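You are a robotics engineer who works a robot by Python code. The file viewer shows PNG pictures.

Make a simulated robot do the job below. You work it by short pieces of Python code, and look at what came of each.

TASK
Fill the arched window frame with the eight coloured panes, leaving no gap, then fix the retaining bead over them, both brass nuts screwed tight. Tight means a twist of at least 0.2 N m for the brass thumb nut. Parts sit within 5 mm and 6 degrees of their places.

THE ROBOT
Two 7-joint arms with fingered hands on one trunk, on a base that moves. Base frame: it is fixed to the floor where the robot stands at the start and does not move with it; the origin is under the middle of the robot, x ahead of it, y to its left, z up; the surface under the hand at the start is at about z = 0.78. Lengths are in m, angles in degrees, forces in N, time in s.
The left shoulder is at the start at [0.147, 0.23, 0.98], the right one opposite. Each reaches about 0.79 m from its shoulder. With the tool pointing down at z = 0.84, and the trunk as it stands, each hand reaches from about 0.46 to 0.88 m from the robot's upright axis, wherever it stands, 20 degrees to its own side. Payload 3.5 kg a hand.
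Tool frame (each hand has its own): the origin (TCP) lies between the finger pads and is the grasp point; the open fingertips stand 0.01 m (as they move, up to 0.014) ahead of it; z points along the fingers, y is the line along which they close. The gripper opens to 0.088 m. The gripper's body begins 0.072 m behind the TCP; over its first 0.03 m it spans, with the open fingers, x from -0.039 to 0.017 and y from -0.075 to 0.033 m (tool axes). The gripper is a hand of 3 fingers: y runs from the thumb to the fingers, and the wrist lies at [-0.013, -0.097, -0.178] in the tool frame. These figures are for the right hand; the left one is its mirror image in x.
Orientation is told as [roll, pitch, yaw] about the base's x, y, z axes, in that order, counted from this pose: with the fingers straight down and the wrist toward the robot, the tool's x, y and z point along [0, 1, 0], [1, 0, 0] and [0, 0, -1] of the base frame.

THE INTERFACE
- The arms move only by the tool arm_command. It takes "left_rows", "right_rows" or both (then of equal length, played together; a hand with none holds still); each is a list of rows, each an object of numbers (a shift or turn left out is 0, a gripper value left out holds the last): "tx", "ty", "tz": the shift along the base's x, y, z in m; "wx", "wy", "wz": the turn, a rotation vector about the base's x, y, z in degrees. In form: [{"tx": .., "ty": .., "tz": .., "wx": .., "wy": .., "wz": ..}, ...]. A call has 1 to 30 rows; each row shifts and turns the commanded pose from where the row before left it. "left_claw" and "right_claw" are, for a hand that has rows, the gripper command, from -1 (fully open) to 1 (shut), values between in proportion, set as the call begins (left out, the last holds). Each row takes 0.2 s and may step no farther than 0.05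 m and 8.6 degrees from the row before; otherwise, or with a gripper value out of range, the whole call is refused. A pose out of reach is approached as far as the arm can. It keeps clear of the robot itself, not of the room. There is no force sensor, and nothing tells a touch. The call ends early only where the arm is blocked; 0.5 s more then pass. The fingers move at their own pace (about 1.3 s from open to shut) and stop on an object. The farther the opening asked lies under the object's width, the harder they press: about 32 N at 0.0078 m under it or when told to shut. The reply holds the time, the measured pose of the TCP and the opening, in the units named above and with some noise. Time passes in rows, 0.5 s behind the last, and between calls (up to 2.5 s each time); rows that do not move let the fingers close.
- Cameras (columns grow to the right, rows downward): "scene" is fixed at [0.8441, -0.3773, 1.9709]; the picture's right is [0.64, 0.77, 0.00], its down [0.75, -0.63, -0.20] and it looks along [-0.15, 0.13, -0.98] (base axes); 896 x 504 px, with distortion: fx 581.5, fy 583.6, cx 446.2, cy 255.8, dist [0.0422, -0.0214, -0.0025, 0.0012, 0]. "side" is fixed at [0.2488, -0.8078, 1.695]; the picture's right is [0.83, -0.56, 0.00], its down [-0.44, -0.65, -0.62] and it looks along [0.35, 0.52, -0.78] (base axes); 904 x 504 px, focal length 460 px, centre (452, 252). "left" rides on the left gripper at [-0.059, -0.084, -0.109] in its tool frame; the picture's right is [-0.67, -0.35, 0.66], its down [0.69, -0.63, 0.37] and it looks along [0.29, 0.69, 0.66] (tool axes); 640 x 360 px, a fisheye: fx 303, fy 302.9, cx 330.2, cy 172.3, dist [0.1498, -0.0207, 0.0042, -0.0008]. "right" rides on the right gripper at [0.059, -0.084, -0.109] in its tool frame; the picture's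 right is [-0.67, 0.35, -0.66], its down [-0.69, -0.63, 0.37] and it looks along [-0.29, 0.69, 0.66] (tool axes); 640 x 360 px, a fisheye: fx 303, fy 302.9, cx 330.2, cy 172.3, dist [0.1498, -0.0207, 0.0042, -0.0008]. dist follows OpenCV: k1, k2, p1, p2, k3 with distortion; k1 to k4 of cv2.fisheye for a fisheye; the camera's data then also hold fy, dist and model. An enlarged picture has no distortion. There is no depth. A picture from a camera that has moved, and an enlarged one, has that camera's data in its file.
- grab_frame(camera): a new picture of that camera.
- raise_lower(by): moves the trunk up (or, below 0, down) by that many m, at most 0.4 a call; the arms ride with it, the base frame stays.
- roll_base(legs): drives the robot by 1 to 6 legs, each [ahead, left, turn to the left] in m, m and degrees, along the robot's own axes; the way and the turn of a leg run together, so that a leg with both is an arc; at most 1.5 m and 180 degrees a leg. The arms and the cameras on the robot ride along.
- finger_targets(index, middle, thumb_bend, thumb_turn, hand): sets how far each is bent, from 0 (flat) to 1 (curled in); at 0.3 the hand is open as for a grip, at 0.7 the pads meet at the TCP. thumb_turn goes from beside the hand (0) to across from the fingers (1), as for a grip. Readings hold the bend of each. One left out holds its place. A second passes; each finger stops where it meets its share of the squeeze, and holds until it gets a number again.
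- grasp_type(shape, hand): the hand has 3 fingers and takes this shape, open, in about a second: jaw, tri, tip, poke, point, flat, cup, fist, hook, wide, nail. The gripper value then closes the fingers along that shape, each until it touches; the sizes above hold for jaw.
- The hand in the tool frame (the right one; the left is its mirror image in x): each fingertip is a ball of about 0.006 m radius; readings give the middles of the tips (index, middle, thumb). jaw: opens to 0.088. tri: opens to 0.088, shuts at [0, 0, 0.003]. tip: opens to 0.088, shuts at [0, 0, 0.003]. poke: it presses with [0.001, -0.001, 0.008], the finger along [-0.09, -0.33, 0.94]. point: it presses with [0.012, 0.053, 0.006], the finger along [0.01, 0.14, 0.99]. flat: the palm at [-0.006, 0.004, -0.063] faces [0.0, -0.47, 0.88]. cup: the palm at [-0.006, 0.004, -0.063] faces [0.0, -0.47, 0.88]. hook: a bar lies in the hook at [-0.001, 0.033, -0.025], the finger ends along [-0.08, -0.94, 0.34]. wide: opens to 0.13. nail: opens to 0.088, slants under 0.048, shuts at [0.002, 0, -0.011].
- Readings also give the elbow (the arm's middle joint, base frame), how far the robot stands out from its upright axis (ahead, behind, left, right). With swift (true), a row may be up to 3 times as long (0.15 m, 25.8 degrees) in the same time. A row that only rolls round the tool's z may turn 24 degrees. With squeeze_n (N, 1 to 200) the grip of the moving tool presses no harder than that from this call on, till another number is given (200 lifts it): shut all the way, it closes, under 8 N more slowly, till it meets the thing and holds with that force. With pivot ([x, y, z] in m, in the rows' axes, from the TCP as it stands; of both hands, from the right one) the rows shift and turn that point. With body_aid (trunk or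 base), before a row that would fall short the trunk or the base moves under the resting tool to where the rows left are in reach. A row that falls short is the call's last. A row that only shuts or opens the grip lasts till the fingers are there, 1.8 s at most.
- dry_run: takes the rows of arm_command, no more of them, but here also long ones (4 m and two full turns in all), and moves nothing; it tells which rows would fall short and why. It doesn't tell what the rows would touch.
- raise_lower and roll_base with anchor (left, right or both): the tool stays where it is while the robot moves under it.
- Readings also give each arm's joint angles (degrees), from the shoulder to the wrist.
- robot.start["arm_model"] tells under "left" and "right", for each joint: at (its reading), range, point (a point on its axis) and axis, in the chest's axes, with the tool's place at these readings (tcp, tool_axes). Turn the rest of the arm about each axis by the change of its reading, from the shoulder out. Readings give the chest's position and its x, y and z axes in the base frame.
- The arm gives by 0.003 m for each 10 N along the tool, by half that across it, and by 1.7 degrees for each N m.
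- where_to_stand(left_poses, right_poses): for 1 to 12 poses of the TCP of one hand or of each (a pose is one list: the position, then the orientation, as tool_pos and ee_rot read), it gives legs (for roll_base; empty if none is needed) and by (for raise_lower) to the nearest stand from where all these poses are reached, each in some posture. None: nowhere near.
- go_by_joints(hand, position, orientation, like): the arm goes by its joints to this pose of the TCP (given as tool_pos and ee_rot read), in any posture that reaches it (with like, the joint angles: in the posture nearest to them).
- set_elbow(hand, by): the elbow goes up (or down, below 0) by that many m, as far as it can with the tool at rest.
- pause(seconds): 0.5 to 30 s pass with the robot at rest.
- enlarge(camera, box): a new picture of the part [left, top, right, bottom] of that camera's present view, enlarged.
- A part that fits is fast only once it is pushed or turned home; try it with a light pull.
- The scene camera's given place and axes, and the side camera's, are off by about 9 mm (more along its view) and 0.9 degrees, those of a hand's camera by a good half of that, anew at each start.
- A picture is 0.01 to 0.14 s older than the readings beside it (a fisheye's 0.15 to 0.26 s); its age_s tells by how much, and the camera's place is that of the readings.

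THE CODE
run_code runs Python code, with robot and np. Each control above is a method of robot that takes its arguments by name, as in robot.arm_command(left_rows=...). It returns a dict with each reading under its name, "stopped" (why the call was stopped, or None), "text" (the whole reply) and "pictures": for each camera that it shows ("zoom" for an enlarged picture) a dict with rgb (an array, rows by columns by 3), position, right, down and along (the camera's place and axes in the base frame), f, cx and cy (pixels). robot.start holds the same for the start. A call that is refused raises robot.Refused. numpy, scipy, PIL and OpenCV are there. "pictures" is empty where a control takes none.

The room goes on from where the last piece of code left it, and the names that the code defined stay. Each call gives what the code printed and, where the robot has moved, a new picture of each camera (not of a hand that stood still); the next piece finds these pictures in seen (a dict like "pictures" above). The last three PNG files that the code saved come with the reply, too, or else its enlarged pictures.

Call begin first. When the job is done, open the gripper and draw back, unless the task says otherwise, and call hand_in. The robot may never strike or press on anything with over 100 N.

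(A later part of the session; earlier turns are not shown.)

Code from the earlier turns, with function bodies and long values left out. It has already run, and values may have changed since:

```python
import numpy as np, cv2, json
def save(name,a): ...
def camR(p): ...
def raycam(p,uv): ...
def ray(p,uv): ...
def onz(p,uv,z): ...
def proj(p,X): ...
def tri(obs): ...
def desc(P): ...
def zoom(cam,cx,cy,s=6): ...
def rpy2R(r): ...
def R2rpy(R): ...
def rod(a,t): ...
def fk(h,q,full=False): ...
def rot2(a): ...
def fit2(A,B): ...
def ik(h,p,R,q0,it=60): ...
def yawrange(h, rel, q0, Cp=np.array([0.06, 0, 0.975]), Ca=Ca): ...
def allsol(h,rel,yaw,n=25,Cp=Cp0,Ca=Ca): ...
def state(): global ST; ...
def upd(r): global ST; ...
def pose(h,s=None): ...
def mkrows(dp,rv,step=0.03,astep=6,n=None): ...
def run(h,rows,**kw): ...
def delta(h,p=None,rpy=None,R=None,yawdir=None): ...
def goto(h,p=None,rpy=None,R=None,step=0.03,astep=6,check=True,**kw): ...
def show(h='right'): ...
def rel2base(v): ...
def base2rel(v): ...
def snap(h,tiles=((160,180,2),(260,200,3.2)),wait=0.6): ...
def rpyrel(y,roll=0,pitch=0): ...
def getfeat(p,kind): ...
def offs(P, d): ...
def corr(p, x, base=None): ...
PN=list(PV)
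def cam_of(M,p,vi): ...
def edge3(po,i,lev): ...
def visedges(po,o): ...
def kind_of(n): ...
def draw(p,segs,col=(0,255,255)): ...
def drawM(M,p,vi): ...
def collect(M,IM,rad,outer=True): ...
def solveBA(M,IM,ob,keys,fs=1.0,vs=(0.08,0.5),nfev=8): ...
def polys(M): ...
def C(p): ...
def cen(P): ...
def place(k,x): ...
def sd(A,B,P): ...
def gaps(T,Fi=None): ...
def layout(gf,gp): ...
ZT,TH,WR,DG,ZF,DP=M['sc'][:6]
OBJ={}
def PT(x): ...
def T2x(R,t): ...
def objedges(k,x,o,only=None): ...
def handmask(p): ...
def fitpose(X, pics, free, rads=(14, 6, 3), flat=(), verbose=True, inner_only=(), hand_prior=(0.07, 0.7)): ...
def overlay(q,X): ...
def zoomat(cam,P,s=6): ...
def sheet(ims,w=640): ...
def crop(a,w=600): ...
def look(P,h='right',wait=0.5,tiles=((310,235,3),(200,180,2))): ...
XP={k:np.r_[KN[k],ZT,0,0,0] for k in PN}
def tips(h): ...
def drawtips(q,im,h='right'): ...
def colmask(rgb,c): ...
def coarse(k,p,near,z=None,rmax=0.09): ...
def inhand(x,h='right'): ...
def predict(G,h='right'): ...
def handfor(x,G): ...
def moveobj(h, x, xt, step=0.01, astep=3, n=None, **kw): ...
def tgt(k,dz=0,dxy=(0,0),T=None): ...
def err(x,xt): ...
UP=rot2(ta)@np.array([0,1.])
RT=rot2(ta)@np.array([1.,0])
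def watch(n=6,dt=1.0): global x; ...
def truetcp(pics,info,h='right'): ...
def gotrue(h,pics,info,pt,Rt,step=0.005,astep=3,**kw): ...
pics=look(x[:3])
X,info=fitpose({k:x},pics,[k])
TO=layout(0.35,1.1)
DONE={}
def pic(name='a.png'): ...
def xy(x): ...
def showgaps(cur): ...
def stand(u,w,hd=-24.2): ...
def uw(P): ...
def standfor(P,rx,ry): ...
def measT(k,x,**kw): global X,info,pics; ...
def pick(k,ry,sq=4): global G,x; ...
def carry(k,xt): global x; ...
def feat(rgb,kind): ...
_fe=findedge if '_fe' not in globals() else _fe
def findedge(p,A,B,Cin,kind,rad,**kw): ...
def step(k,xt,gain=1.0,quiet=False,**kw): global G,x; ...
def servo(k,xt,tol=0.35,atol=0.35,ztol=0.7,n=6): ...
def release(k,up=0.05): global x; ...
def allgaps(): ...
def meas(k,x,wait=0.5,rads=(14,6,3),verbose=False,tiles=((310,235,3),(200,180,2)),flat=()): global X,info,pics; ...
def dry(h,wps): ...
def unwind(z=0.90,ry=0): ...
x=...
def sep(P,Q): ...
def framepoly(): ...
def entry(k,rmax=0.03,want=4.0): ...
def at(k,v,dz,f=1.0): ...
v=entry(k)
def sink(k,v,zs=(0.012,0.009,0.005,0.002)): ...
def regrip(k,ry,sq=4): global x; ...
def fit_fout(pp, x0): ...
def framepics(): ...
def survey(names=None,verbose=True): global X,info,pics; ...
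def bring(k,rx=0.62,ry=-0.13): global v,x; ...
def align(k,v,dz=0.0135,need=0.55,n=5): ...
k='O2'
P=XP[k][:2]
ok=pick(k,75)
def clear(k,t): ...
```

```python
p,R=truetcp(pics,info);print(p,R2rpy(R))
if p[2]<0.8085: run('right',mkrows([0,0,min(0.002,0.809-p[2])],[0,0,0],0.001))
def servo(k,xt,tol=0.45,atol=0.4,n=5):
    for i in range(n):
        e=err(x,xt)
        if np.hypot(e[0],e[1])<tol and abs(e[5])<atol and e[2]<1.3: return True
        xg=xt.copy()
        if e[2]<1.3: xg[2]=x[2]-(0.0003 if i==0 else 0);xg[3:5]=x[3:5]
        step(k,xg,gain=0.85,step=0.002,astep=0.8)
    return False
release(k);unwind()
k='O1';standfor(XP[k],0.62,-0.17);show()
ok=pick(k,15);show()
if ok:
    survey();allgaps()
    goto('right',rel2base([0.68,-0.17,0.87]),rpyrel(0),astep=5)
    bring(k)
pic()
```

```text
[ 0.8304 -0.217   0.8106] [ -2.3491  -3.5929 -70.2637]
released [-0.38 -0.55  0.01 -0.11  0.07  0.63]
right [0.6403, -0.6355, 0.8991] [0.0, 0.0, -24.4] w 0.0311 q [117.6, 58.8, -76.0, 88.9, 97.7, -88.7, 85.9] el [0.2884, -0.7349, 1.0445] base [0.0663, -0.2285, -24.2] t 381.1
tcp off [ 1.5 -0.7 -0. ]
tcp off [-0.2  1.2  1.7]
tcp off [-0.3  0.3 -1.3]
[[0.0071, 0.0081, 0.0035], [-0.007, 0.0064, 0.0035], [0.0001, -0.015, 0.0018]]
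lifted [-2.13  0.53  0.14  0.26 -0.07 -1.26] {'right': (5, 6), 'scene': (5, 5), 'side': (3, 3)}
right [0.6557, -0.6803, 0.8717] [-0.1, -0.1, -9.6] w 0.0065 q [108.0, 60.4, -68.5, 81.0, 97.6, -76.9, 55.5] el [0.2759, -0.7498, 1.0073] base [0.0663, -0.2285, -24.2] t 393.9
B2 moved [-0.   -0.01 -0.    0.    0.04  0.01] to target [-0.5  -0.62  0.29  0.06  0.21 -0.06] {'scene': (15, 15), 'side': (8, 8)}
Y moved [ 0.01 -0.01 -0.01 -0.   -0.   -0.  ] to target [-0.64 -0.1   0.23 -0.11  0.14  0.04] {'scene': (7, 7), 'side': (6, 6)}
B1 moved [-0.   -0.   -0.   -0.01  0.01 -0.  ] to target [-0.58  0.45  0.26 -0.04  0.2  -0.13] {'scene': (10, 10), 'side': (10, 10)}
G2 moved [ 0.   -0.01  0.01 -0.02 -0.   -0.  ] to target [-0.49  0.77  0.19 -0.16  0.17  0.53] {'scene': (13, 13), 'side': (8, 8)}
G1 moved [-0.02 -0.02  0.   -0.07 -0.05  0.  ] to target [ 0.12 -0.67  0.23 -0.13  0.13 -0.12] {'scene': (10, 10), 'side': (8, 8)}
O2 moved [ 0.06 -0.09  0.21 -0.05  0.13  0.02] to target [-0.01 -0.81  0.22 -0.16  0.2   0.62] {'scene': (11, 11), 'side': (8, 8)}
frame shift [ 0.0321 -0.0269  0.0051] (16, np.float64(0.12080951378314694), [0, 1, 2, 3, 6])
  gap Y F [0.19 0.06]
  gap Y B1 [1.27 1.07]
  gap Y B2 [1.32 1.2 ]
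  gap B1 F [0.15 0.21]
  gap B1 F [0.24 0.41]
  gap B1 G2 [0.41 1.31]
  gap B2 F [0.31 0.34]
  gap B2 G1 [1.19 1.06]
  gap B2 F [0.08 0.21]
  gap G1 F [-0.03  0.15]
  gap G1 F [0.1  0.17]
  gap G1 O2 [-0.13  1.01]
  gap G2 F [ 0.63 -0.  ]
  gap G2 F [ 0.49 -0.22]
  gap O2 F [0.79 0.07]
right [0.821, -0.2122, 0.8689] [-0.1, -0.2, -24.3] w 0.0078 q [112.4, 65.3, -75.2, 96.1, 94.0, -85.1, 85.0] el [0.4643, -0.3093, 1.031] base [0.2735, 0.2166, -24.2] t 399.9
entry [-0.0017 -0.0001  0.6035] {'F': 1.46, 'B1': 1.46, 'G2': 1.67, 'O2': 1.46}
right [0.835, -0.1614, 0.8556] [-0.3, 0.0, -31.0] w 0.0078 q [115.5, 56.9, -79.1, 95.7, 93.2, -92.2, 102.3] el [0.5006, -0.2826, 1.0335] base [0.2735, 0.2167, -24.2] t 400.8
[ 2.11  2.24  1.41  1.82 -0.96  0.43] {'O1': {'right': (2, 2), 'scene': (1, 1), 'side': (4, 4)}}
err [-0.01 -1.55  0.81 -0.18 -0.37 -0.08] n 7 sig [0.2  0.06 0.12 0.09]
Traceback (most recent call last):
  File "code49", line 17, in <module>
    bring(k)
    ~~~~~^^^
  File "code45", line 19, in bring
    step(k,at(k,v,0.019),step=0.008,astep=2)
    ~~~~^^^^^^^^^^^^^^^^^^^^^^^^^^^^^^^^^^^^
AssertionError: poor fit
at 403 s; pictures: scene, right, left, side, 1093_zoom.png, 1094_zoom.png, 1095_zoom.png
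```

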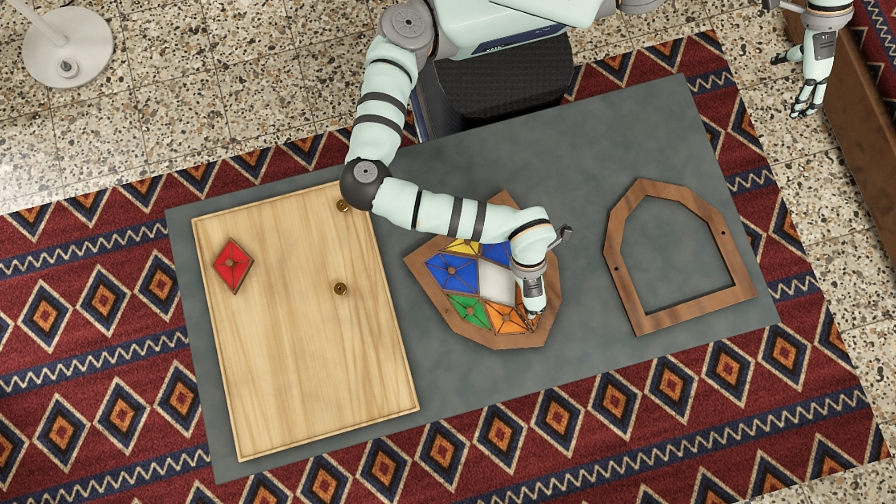

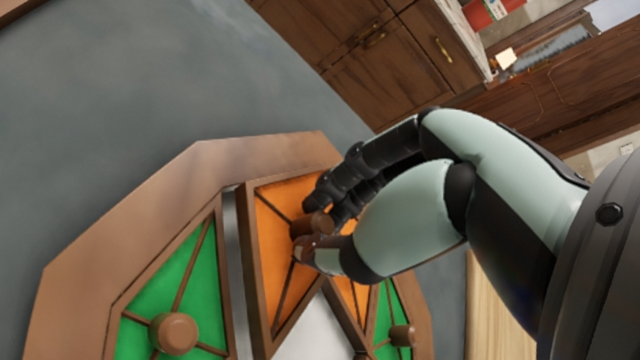

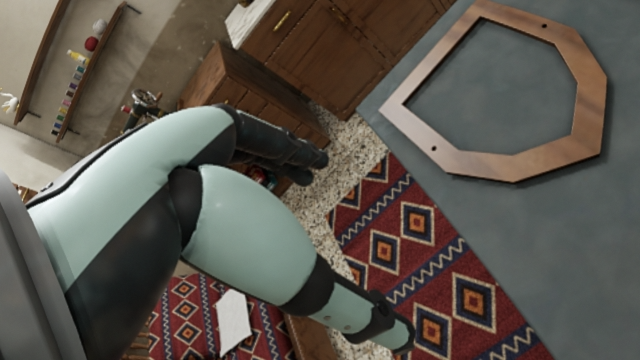

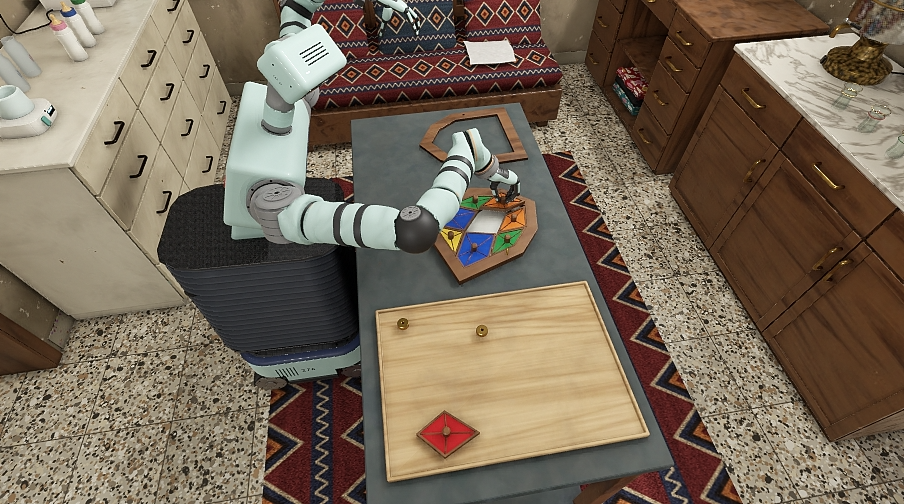

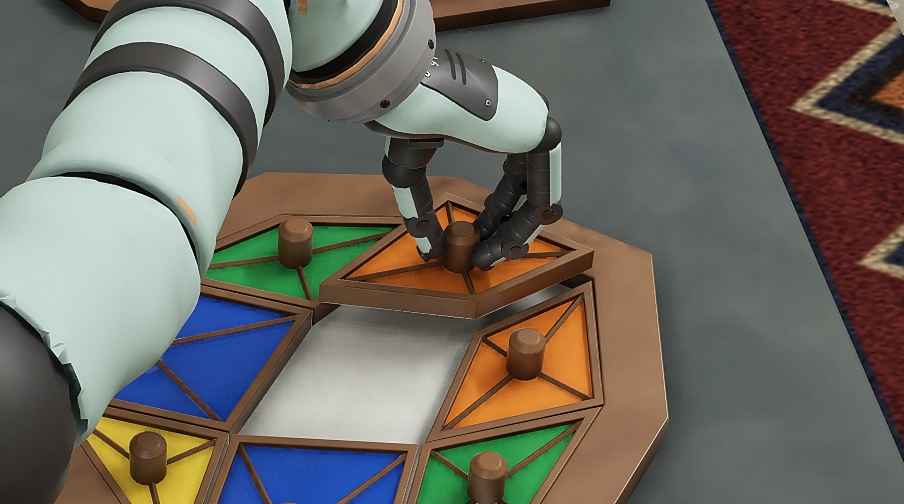

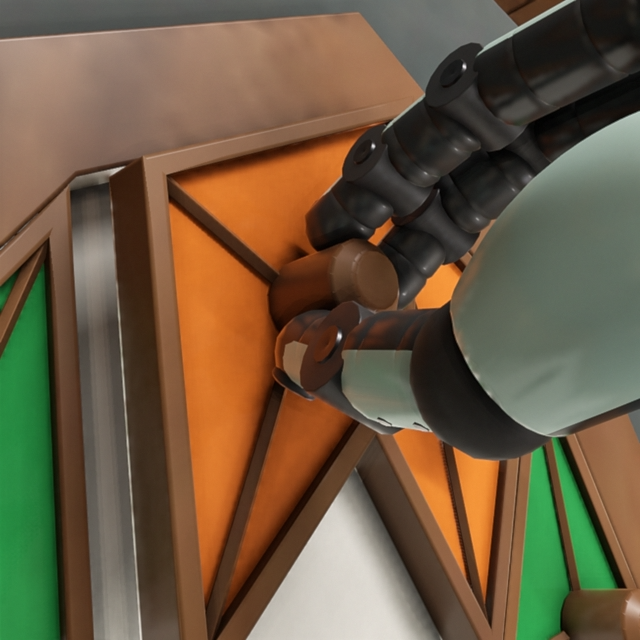

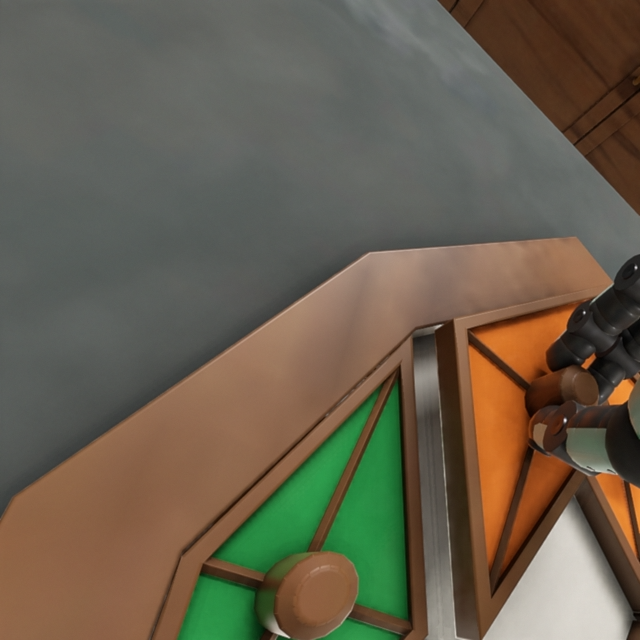

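```python
X,info=fitpose({k:x,'F':XP['F'],**{d:XP[d] for d in DONE if d!=k}},pics,[k],rads=(14,6,3),inner_only=PN)
save('a.png',np.hstack([overlay(info['cams'][2],{k:X[k]}),np.clip(np.repeat(getfeat(pics[2],'O')[...,None],3,2)*1.3,0,255)]))
save('b.png',np.vstack([overlay(q,{k:X[k]})[:504,:896] for q in info['cams'][:2]]))
```

```text
fit O1 [ 831.82 -164.42  816.79] [ -0.18  -0.37 -23.01] sig [0.2  0.06 0.12 0.27 0.14 0.09] {'right': (2, 2), 'scene': (1, 1), 'side': (4, 4)}
  view {'right': array([ 0.01, -0.02, -0.02, -1.07, -0.47, -0.2 ])} med 0.24
at 403 s; pictures: a.png, b.png
```

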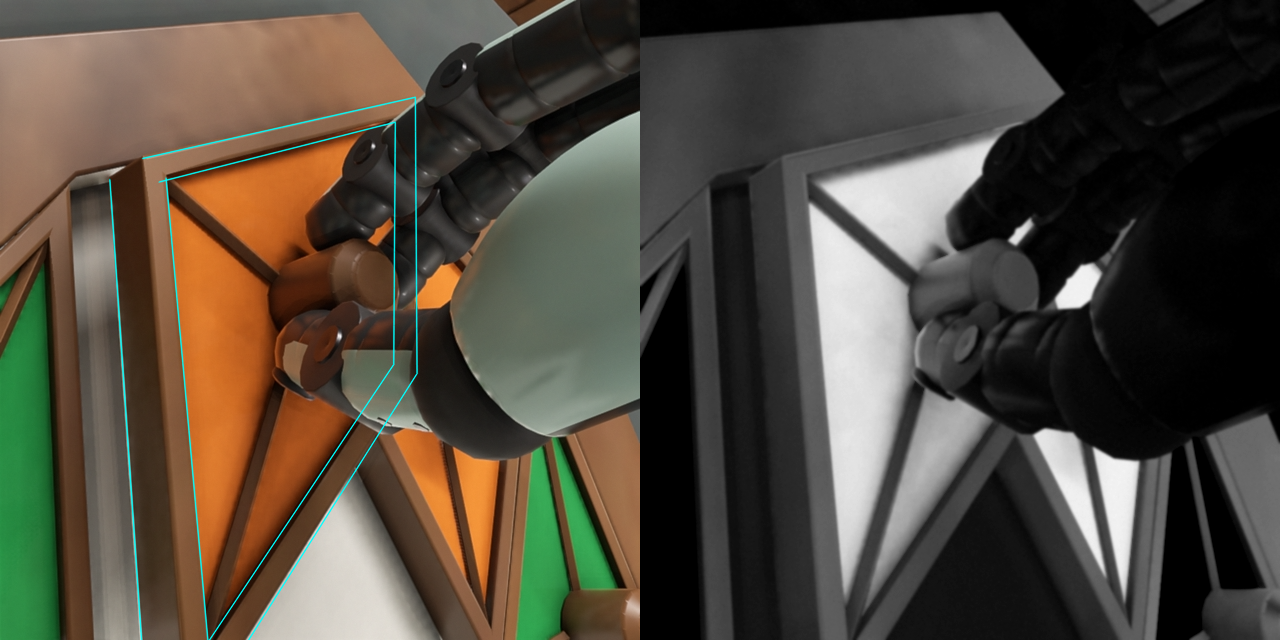

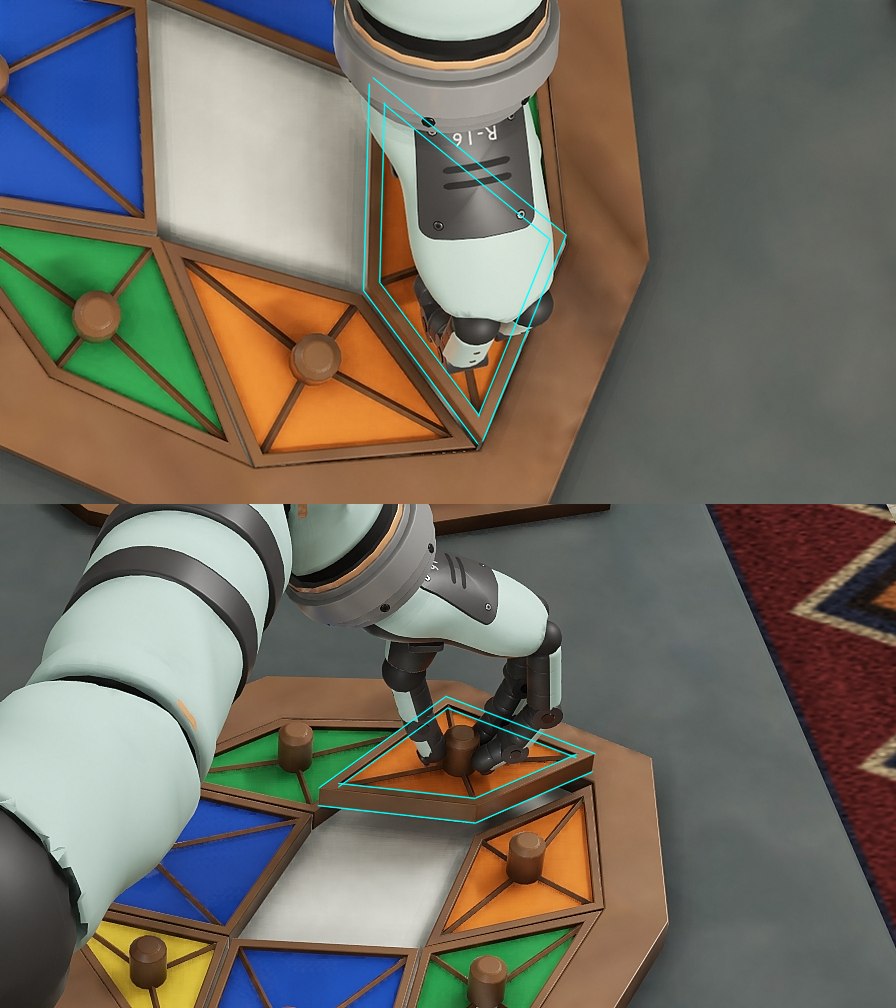

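```python
_feat=feat if '_feat' not in globals() else _feat
def feat(rgb,kind):
    if kind=='neut':
        a=rgb.astype(np.float32);R,G,B=a[...,0],a[...,1],a[...,2];mn=a.min(2);mx=a.max(2)
        return -np.clip(mn-0.6*(mx-mn)-20,0,255)*1.0
    return _feat(rgb,kind)
for n_ in PN: OBJ[n_]=[o if o[4]!='dark' else o[:4]+('neut',1) for o in OBJ[n_]]
_fe2=findedge if '_fe2' not in globals() else _fe2
def findedge(p,A,B,Cin,kind,rad,**kw):
    if kind=='neut':
        if rad>7:return None
        kw['thr']=30
    return _fe2(p,A,B,Cin,kind,rad,**kw)
x=meas(k,x,verbose=True);print(err(x,at(k,v,0.019)))
if align(k,v,need=0.8) and sink(k,v,(0.011,0.008,0.003)):
    step(k,at(k,v,0.001,0.3),step=0.0015,astep=0.6)
    print(servo(k,tgt(k,0.0,0.0003*UP-0.0002*RT,TO)))
print(clear(k,xy(x)));pic()
```

```text
fit O1 [ 832.15 -164.38  816.81] [ -0.33  -0.27 -22.96] sig [0.17 0.03 0.09 0.18 0.12 0.06] {'right': (4, 4), 'scene': (2, 3), 'side': (6, 6)}
  view {'right': array([ 0.02, -0.06, -0.05, -1.05, -0.46, -0.18])} med 0.39
[ 0.31 -1.52  0.83 -0.33 -0.27 -0.02]
err [-0.88 -0.55  2.76  0.08  0.2  -0.06] n 17 sig [0.06 0.04 0.07 0.06]
    {'F': 2.55, 'B1': 1.48, 'G2': 2.09, 'O2': 0.78}
err [ 0.21 -0.51  0.29 -0.25  0.26 -0.11] n 10 sig [0.18 0.04 0.1  0.09]
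    {'F': 1.59, 'B1': 1.93, 'G2': 2.25, 'O2': 0.86}
err [-0.63  0.51 -0.49  0.12 -0.21 -0.12] n 18 sig [0.05 0.04 0.07 0.06]
    0.011 {'F': 1.68, 'B1': 0.62, 'G2': 1.1, 'O2': 1.81}
err [ 1.71  0.9  -0.32  1.66 -0.29  0.04] n 7 sig [0.12 0.05 0.11 0.09]
Traceback (most recent call last):
  File "code51", line 15, in <module>
    if align(k,v,need=0.8) and sink(k,v,(0.011,0.008,0.003)):
                               ~~~~^^^^^^^^^^^^^^^^^^^^^^^^^
  File "code42", line 3, in sink
    e=step(k,at(k,v,dz),gain=0.9,step=0.0015,astep=0.6);print('   ',dz,clear(k,xy(x)))
AssertionError: poor fit
at 409 s; pictures: scene, right, side, 1123_zoom.png, 1124_zoom.png, 1125_zoom.png
```

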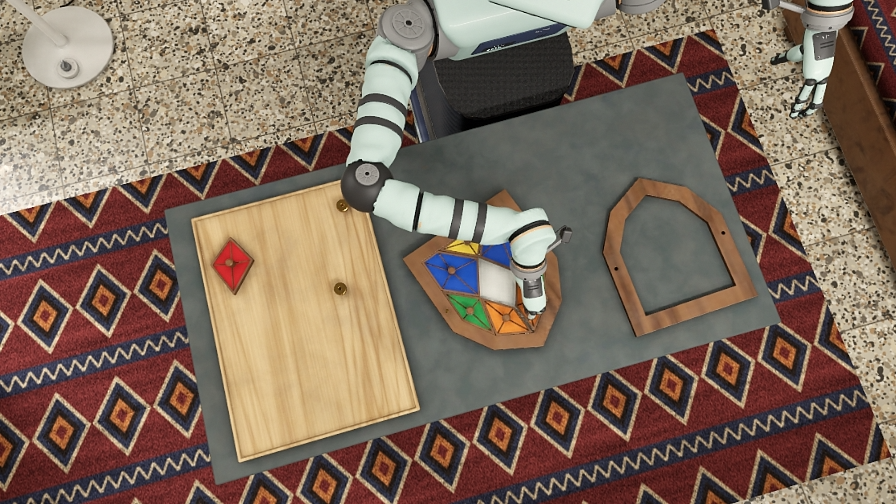

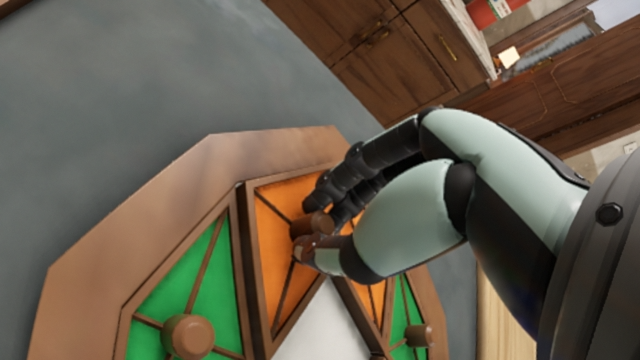

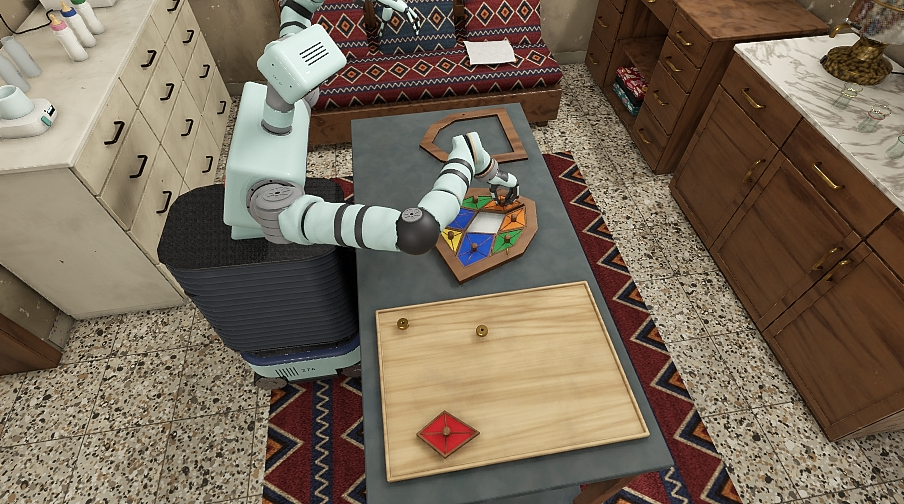

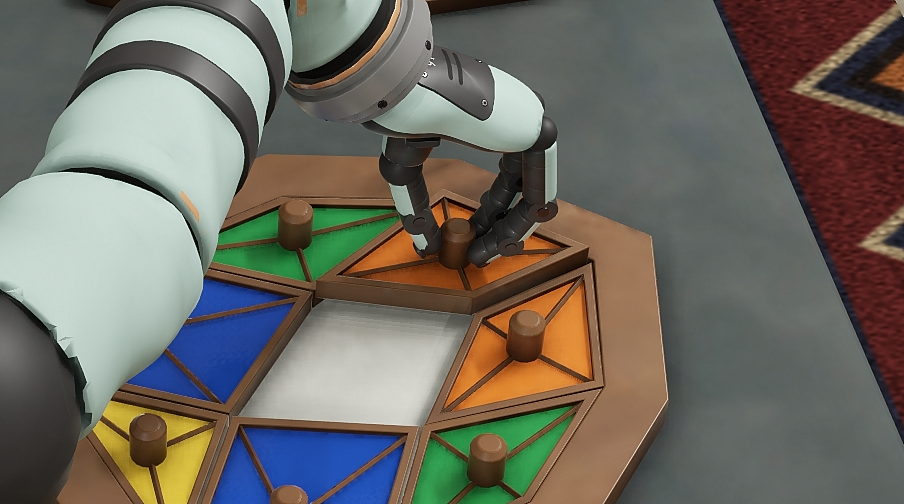

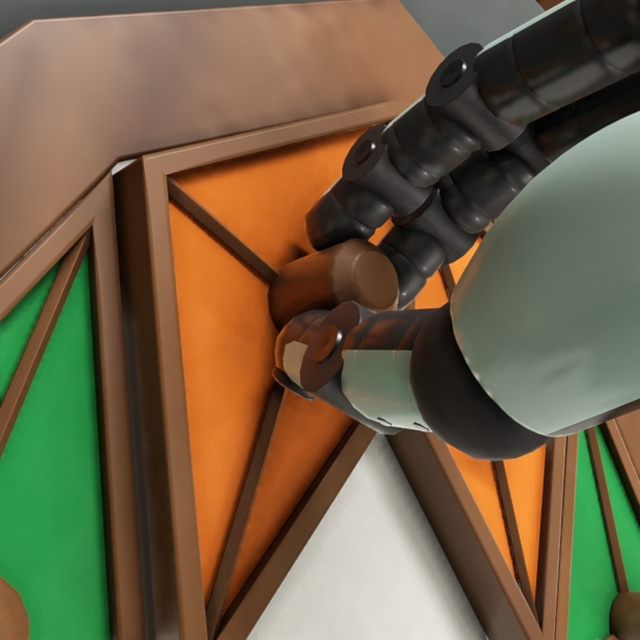

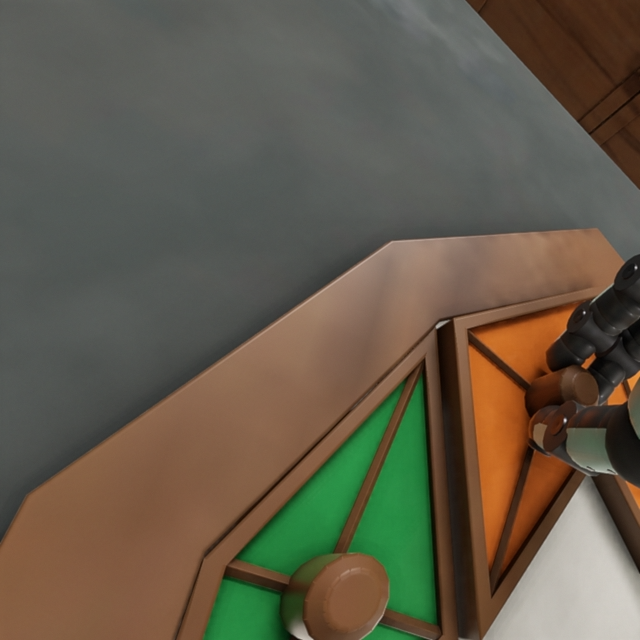

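```python
def findedge(p,A,B,Cin,kind,rad,**kw):
    if kind=='neut':
        if rad>7:return None
        kw['thr']=30
    if kind=='O' and rad<16: return _fe(p,A,B,Cin,kind,min(rad,9),**kw)
    return _fe2(p,A,B,Cin,kind,rad,**kw)
x=meas(k,at(k,v,0.008),verbose=True);print(err(x,at(k,v,0.008)),clear(k,xy(x)))
if sink(k,v,(0.003,)):
    step(k,at(k,v,0.001,0.3),step=0.0015,astep=0.6)
    print(servo(k,tgt(k,0.0,0.0003*UP-0.0002*RT,TO)))
print(clear(k,xy(x)));pic()
```

```text
fit O1 [ 832.45 -162.16  805.38] [  0.53  -0.31 -23.06] sig [0.07 0.05 0.07 0.19 0.13 0.07] {'right': (6, 6), 'scene': (3, 4), 'side': (5, 5)}
  view {'right': array([-0.04, -0.05,  0.  , -0.08,  0.2 , -0.48])} med 0.28
[ 0.62  0.7   0.4   0.53 -0.31 -0.13] {'F': 0.71, 'B1': 1.03, 'G2': 1.13, 'O2': 2.08}
err [-0.22  0.16  0.04  0.11  0.01 -0.08] n 16 sig [0.06 0.04 0.07 0.06]
    0.003 {'F': 1.66, 'B1': 1.14, 'G2': 1.5, 'O2': 1.53}
err [ 0.14 -0.28 -0.49  0.17 -0.04  0.37] n 14 sig [0.07 0.04 0.07 0.07]
err [-0.92 -0.23  0.78  0.03  0.13  0.05] n 14 sig [0.07 0.05 0.07 0.06]
err [-0.23  0.63  0.2  -0.09  0.05  0.07] n 14 sig [0.07 0.05 0.07 0.07]
err [-0.28  0.58 -0.01 -0.03  0.01  0.02] n 14 sig [0.06 0.04 0.07 0.06]
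err [-0.2  -0.74  0.24 -0.02 -0.04 -0.01] n 14 sig [0.06 0.04 0.07 0.06]
err [-0.17 -0.58  0.57  0.24  0.02  0.04] n 14 sig [0.07 0.04 0.07 0.07]
False
{'F': 0.39, 'B1': 2.17, 'G2': 1.89, 'O2': 0.78}
at 417 s; pictures: scene, right, side, a.png
```

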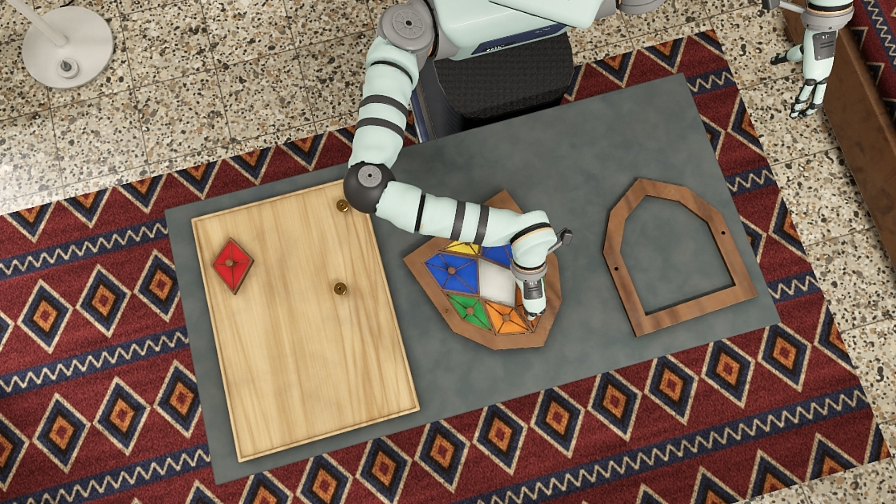

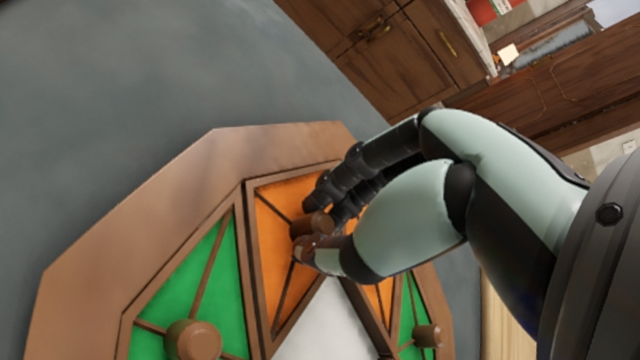

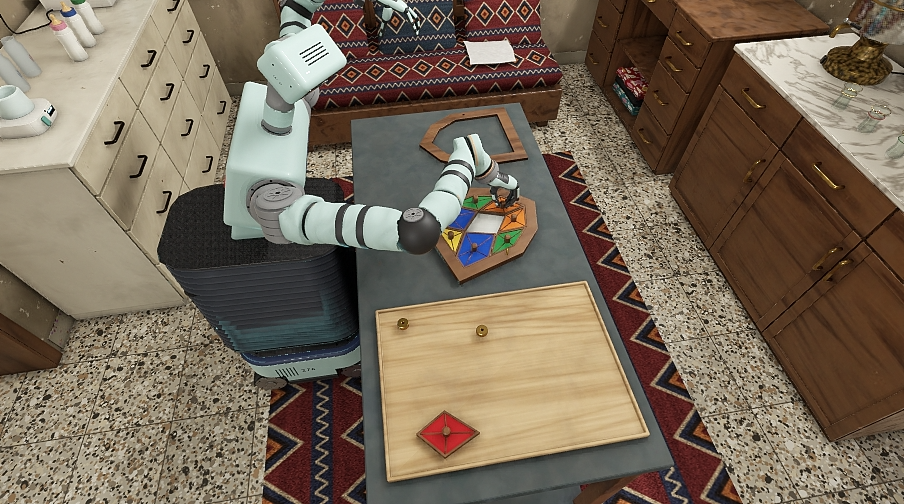

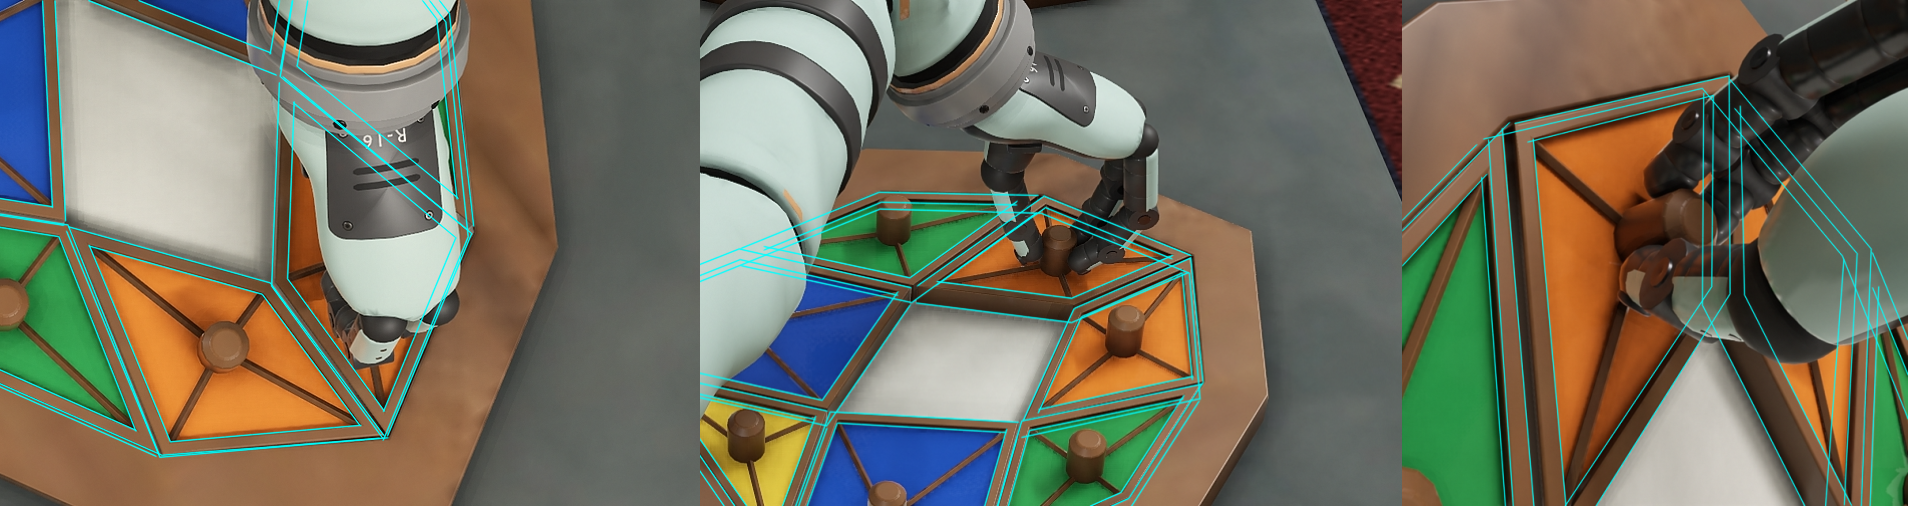

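```python
for i in range(3):
    if clear(k,xy(x))['G2']<1.2:break
    run('right',mkrows(np.r_[-0.0007*RT,0],[0,0,0],n=1));x=meas(k,x);print(clear(k,xy(x)))
release(k);unwind()
k='R';standfor(XP[k],0.58,-0.2);show();survey();allgaps()
v=entry(k);print(v,clear(k,xy(at(k,v,0))))
for n_ in ['R']: OBJ[n_]=[o if o[4]!='neut' else o[:4]+('dark',1) for o in OBJ[n_]]
ok=pick(k,50);show()
if ok:
    xt=np.r_[0.47,-0.56,ZT+0.05,0,0,-80.]
    carry(k,xt);x=measT(k,x,rads=(25,12,6,3));print(err(x,xt))
    xt[2]=ZT+0.006;moveobj('right',x,xt,step=0.008);x=measT(k,xt);print(err(x,xt))
    xt[2]=ZT;moveobj('right',x,xt,step=0.002);x=measT(k,xt);print(err(x,xt))
    if x[2]<ZT+0.002:
        run('right',[dict(tx=0)]*2,right_claw=0.15);run('right',mkrows([0,0,0.06],[0,0,0],0.01));x=measT(k,x,flat=[k]);XP[k]=x;XP[k][2:5]=[ZT,0,0];print(x)
pic()
```

```text
{'F': -0.5, 'B1': 2.28, 'G2': 1.24, 'O2': 1.51}
{'F': -0.42, 'B1': 2.38, 'G2': 0.99, 'O2': 1.57}
released [ 0.36  0.63  0.08 -0.11  0.11 -0.06]
right [0.5034, -0.5221, 0.8999] [-0.1, -0.5, -23.9] w 0.0298 q [116.1, 57.2, -74.4, 90.1, 97.0, -90.9, 88.7] el [0.1728, -0.6389, 1.0386] base [-0.0549, -0.1415, -24.2] t 427.3
B2 moved [-0.03 -0.01  0.05 -0.05 -0.04 -0.03] to target [-0.53 -0.64  0.34  0.01  0.17 -0.09] {'scene': (21, 21), 'side': (12, 14)}
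Y moved [-0.03 -0.02  0.07 -0.01  0.1  -0.04] to target [-0.68 -0.12  0.29 -0.12  0.24  0.  ] {'scene': (9, 9), 'side': (6, 6)}
B1 moved [-0.03 -0.02  0.04  0.02  0.08  0.09] to target [-0.61  0.43  0.3  -0.02  0.28 -0.04] {'scene': (17, 17), 'side': (12, 12)}
G2 moved [ 0.05  0.02 -0.04  0.09 -0.12 -0.05] to target [-0.44  0.79  0.14 -0.07  0.05  0.48] {'scene': (13, 16), 'side': (8, 8)}
G1 moved [ 0.03 -0.04  0.05 -0.03 -0.06 -0.02] to target [ 0.15 -0.71  0.28 -0.16  0.07 -0.14] {'scene': (15, 15), 'side': (10, 10)}
O2 moved [ 0.01  0.02 -0.03  0.05  0.05  0.03] to target [ 0.01 -0.79  0.19 -0.11  0.25  0.66] {'scene': (17, 17), 'side': (10, 10)}
O1 moved [-0.09 -0.09  0.17 -0.13 -0.03 -0.05] to target [ 0.61  0.65  0.26 -0.24  0.08 -0.08] {'scene': (17, 17), 'side': (10, 12)}
frame shift [ 0.0354 -0.0306  0.0021] (16, np.float64(0.11966240949393772), [0, 1, 2, 3, 6])
  gap Y F [0.12 0.07]
  gap Y B1 [1.18 1.16]
  gap Y B2 [1.33 1.21]
  gap B1 F [0.12 0.12]
  gap B1 F [0.34 0.4 ]
  gap B1 G2 [0.57 1.28]
  gap B2 F [0.25 0.3 ]
  gap B2 G1 [1.22 1.11]
  gap B2 F [0.06 0.23]
  gap O1 G2 [0.85 1.63]
  gap O1 F [-0.06 -0.  ]
  gap O1 O2 [1.52 2.35]
  gap G1 F [-0.1   0.11]
  gap G1 F [0.06 0.16]
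  gap G1 O2 [-0.12  1.1 ]
  gap G2 F [ 0.56 -0.02]
  gap G2 F [ 0.44 -0.21]
  gap O2 F [0.82 0.06]
[ 0.0001 -0.0001  0.1616] {'F': 55.26, 'B2': 1.33, 'Y': 1.37, 'B1': 1.33, 'G2': 1.46, 'G1': 1.34, 'O2': 1.33, 'O1': 1.65}
tcp off [-0.6 -0.8  0.3]
[[0.008, 0.0086, 0.0039], [-0.0068, 0.0101, 0.004], [0.0009, -0.0134, 0.0028]]
lifted [ 0.14 -0.23  0.23 -1.92 -0.38  1.57] {'right': (11, 13), 'scene': (6, 7), 'side': (1, 4)}
right [0.3869, -0.5764, 0.8684] [-0.1, 0.1, 26.0] w 0.0071 q [92.9, 81.6, -56.2, 103.2, 121.4, -71.6, 14.0] el [0.0451, -0.7103, 0.9995] base [-0.0549, -0.1415, -24.2] t 439.3
[ 1.15 -1.17  2.48  2.43 -0.71 -1.09]
[-0.82  0.52 -0.74  0.07  0.62  1.91]
[ 0.68  0.43  0.33 -0.35 -0.25  0.44]
[  0.4706  -0.5593   0.7973   0.       0.     -79.8795]
at 451 s; pictures: scene, right, left, side, a.png
```

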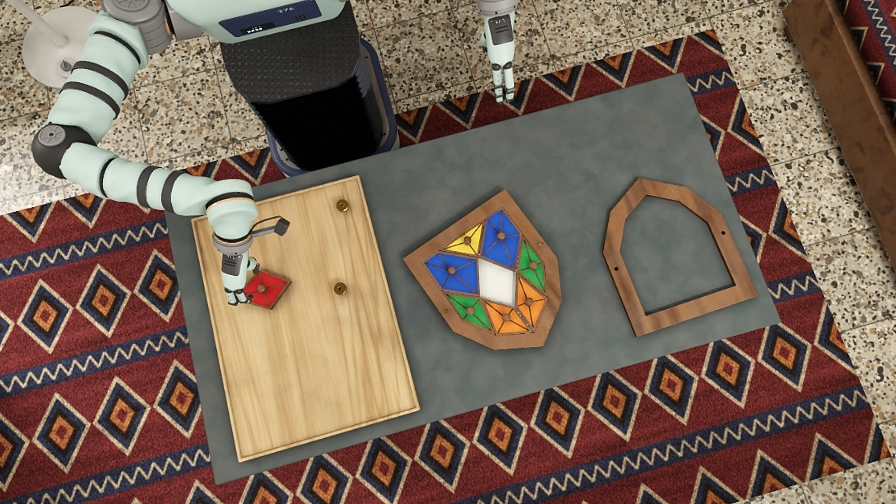

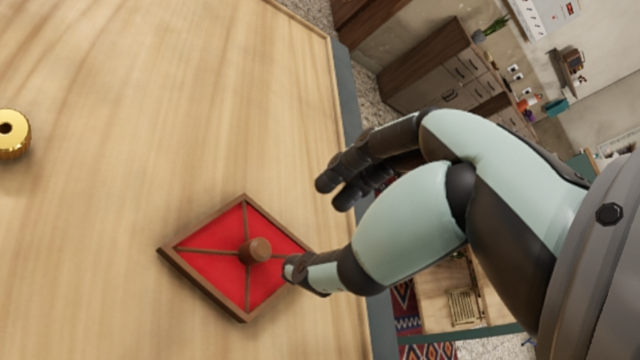

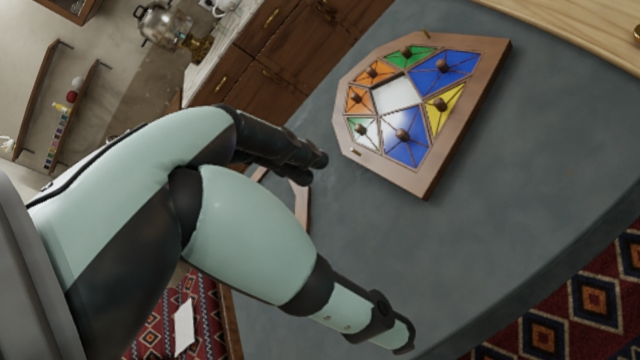

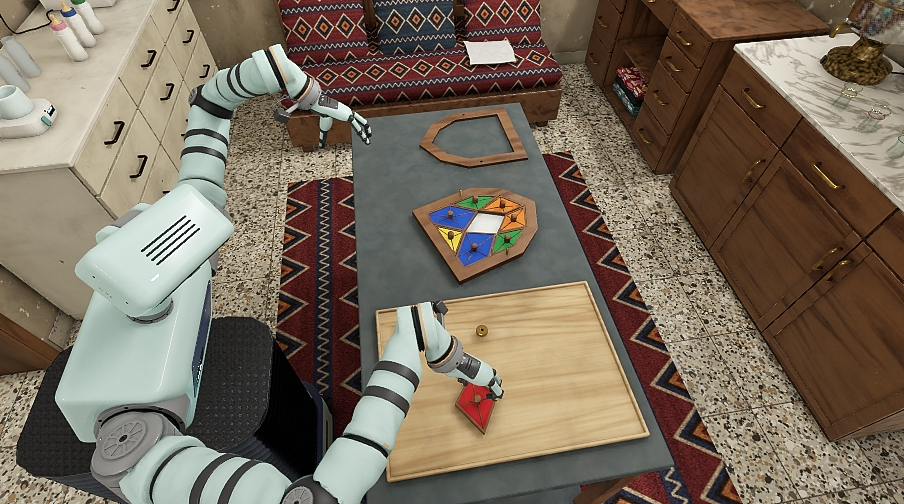

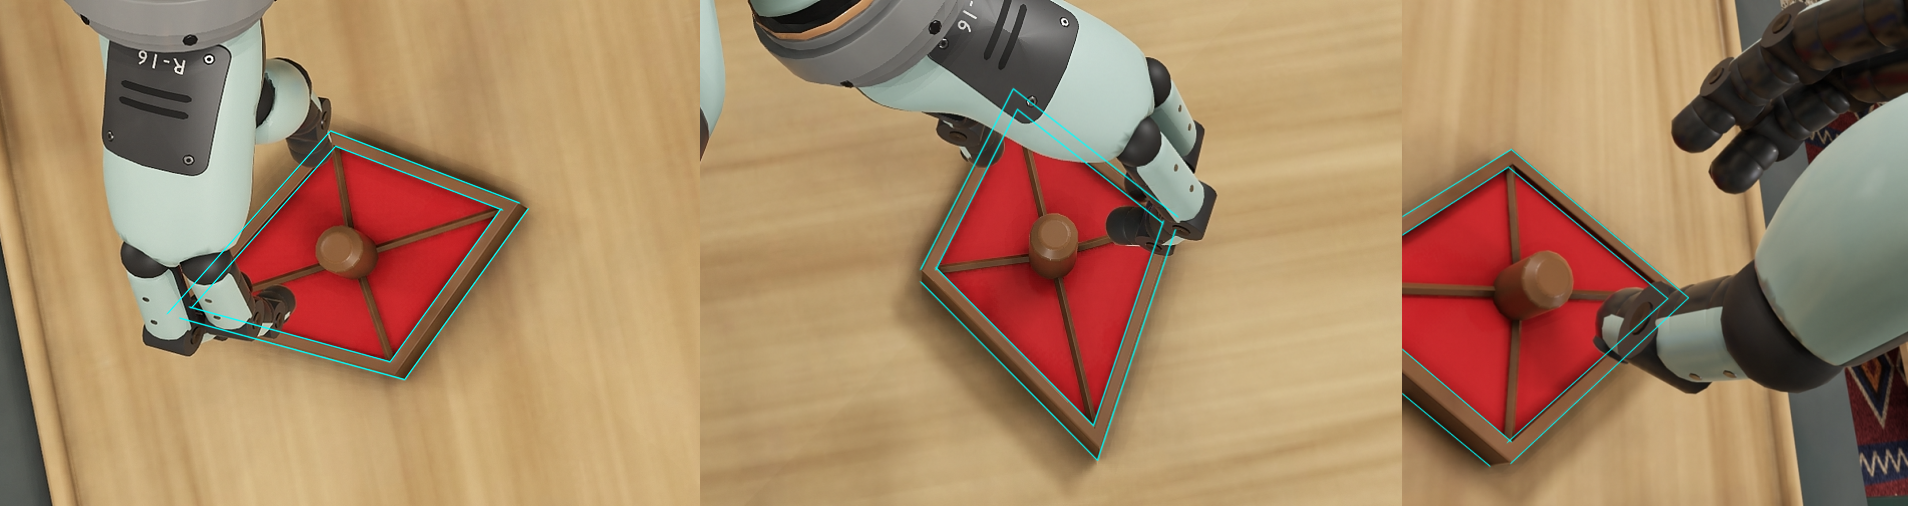

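```python
standfor(XP[k],0.58,-0.2)
ok=pick(k,50);show()
if ok:
    OBJ['R']=[o if o[4]!='dark' else o[:4]+('neut',1) for o in OBJ['R']]
    goto('right',rel2base([0.60,-0.17,0.87]),rpyrel(0),astep=5)
    bring(k)
pic()
```

```text
tcp off [-0.5 -1.5 -0.2]
tcp off [-0.2  0.1 -0.1]
[[0.0068, 0.0115, 0.003], [-0.0081, 0.0109, 0.003], [-0.0005, -0.0108, 0.0028]]
lifted [ 0.41  0.35 -0.58 -0.57  0.55  0.39] {'right': (14, 16), 'scene': (5, 5), 'side': (2, 3)}
right [0.4693, -0.5585, 0.8696] [0.0, 0.4, 25.5] w 0.0098 q [95.1, 80.1, -58.4, 104.4, 119.5, -71.1, 17.6] el [0.131, -0.7037, 1.0013] base [0.019, -0.1399, -24.1] t 466.5
right [0.7358, -0.2122, 0.8677] [-0.2, 0.0, -24.1] w 0.0088 q [109.1, 73.3, -71.0, 115.2, 95.3, -92.5, 98.0] el [0.4062, -0.3539, 1.032] base [0.2514, 0.1948, -24.3] t 472.5
entry [ 0.0001 -0.0001  0.1616] {'F': 55.26, 'B2': 1.33, 'Y': 1.37, 'B1': 1.33, 'G2': 1.46, 'G1': 1.34, 'O2': 1.33, 'O1': 1.65}
right [0.7591, -0.1826, 0.8533] [0.0, -0.6, -47.4] w 0.0092 q [117.7, 60.2, -81.5, 108.9, 100.9, -109.7, 133.8] el [0.4703, -0.3157, 1.0474] base [0.2514, 0.1949, -24.3] t 474.6
[-3.06  1.92  0.3   0.76  0.35 -0.72] {'R': {'right': (9, 13), 'scene': (3, 4), 'side': (5, 6)}}
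err [ 1.23  0.84  0.08 -0.02  0.17 -0.3 ] n 15 sig [0.04 0.04 0.07 0.08]
err [-1.12 -0.46 -0.26 -1.2  -1.09  3.4 ] n 13 sig [0.04 0.04 0.06 0.08]
{'F': 54.81, 'B2': -2.83, 'Y': 3.74, 'B1': -0.34, 'G2': 3.9, 'G1': 1.34, 'O2': 0.8, 'O1': 0.12}
at 478 s; pictures: scene, right, left, side, a.png
```

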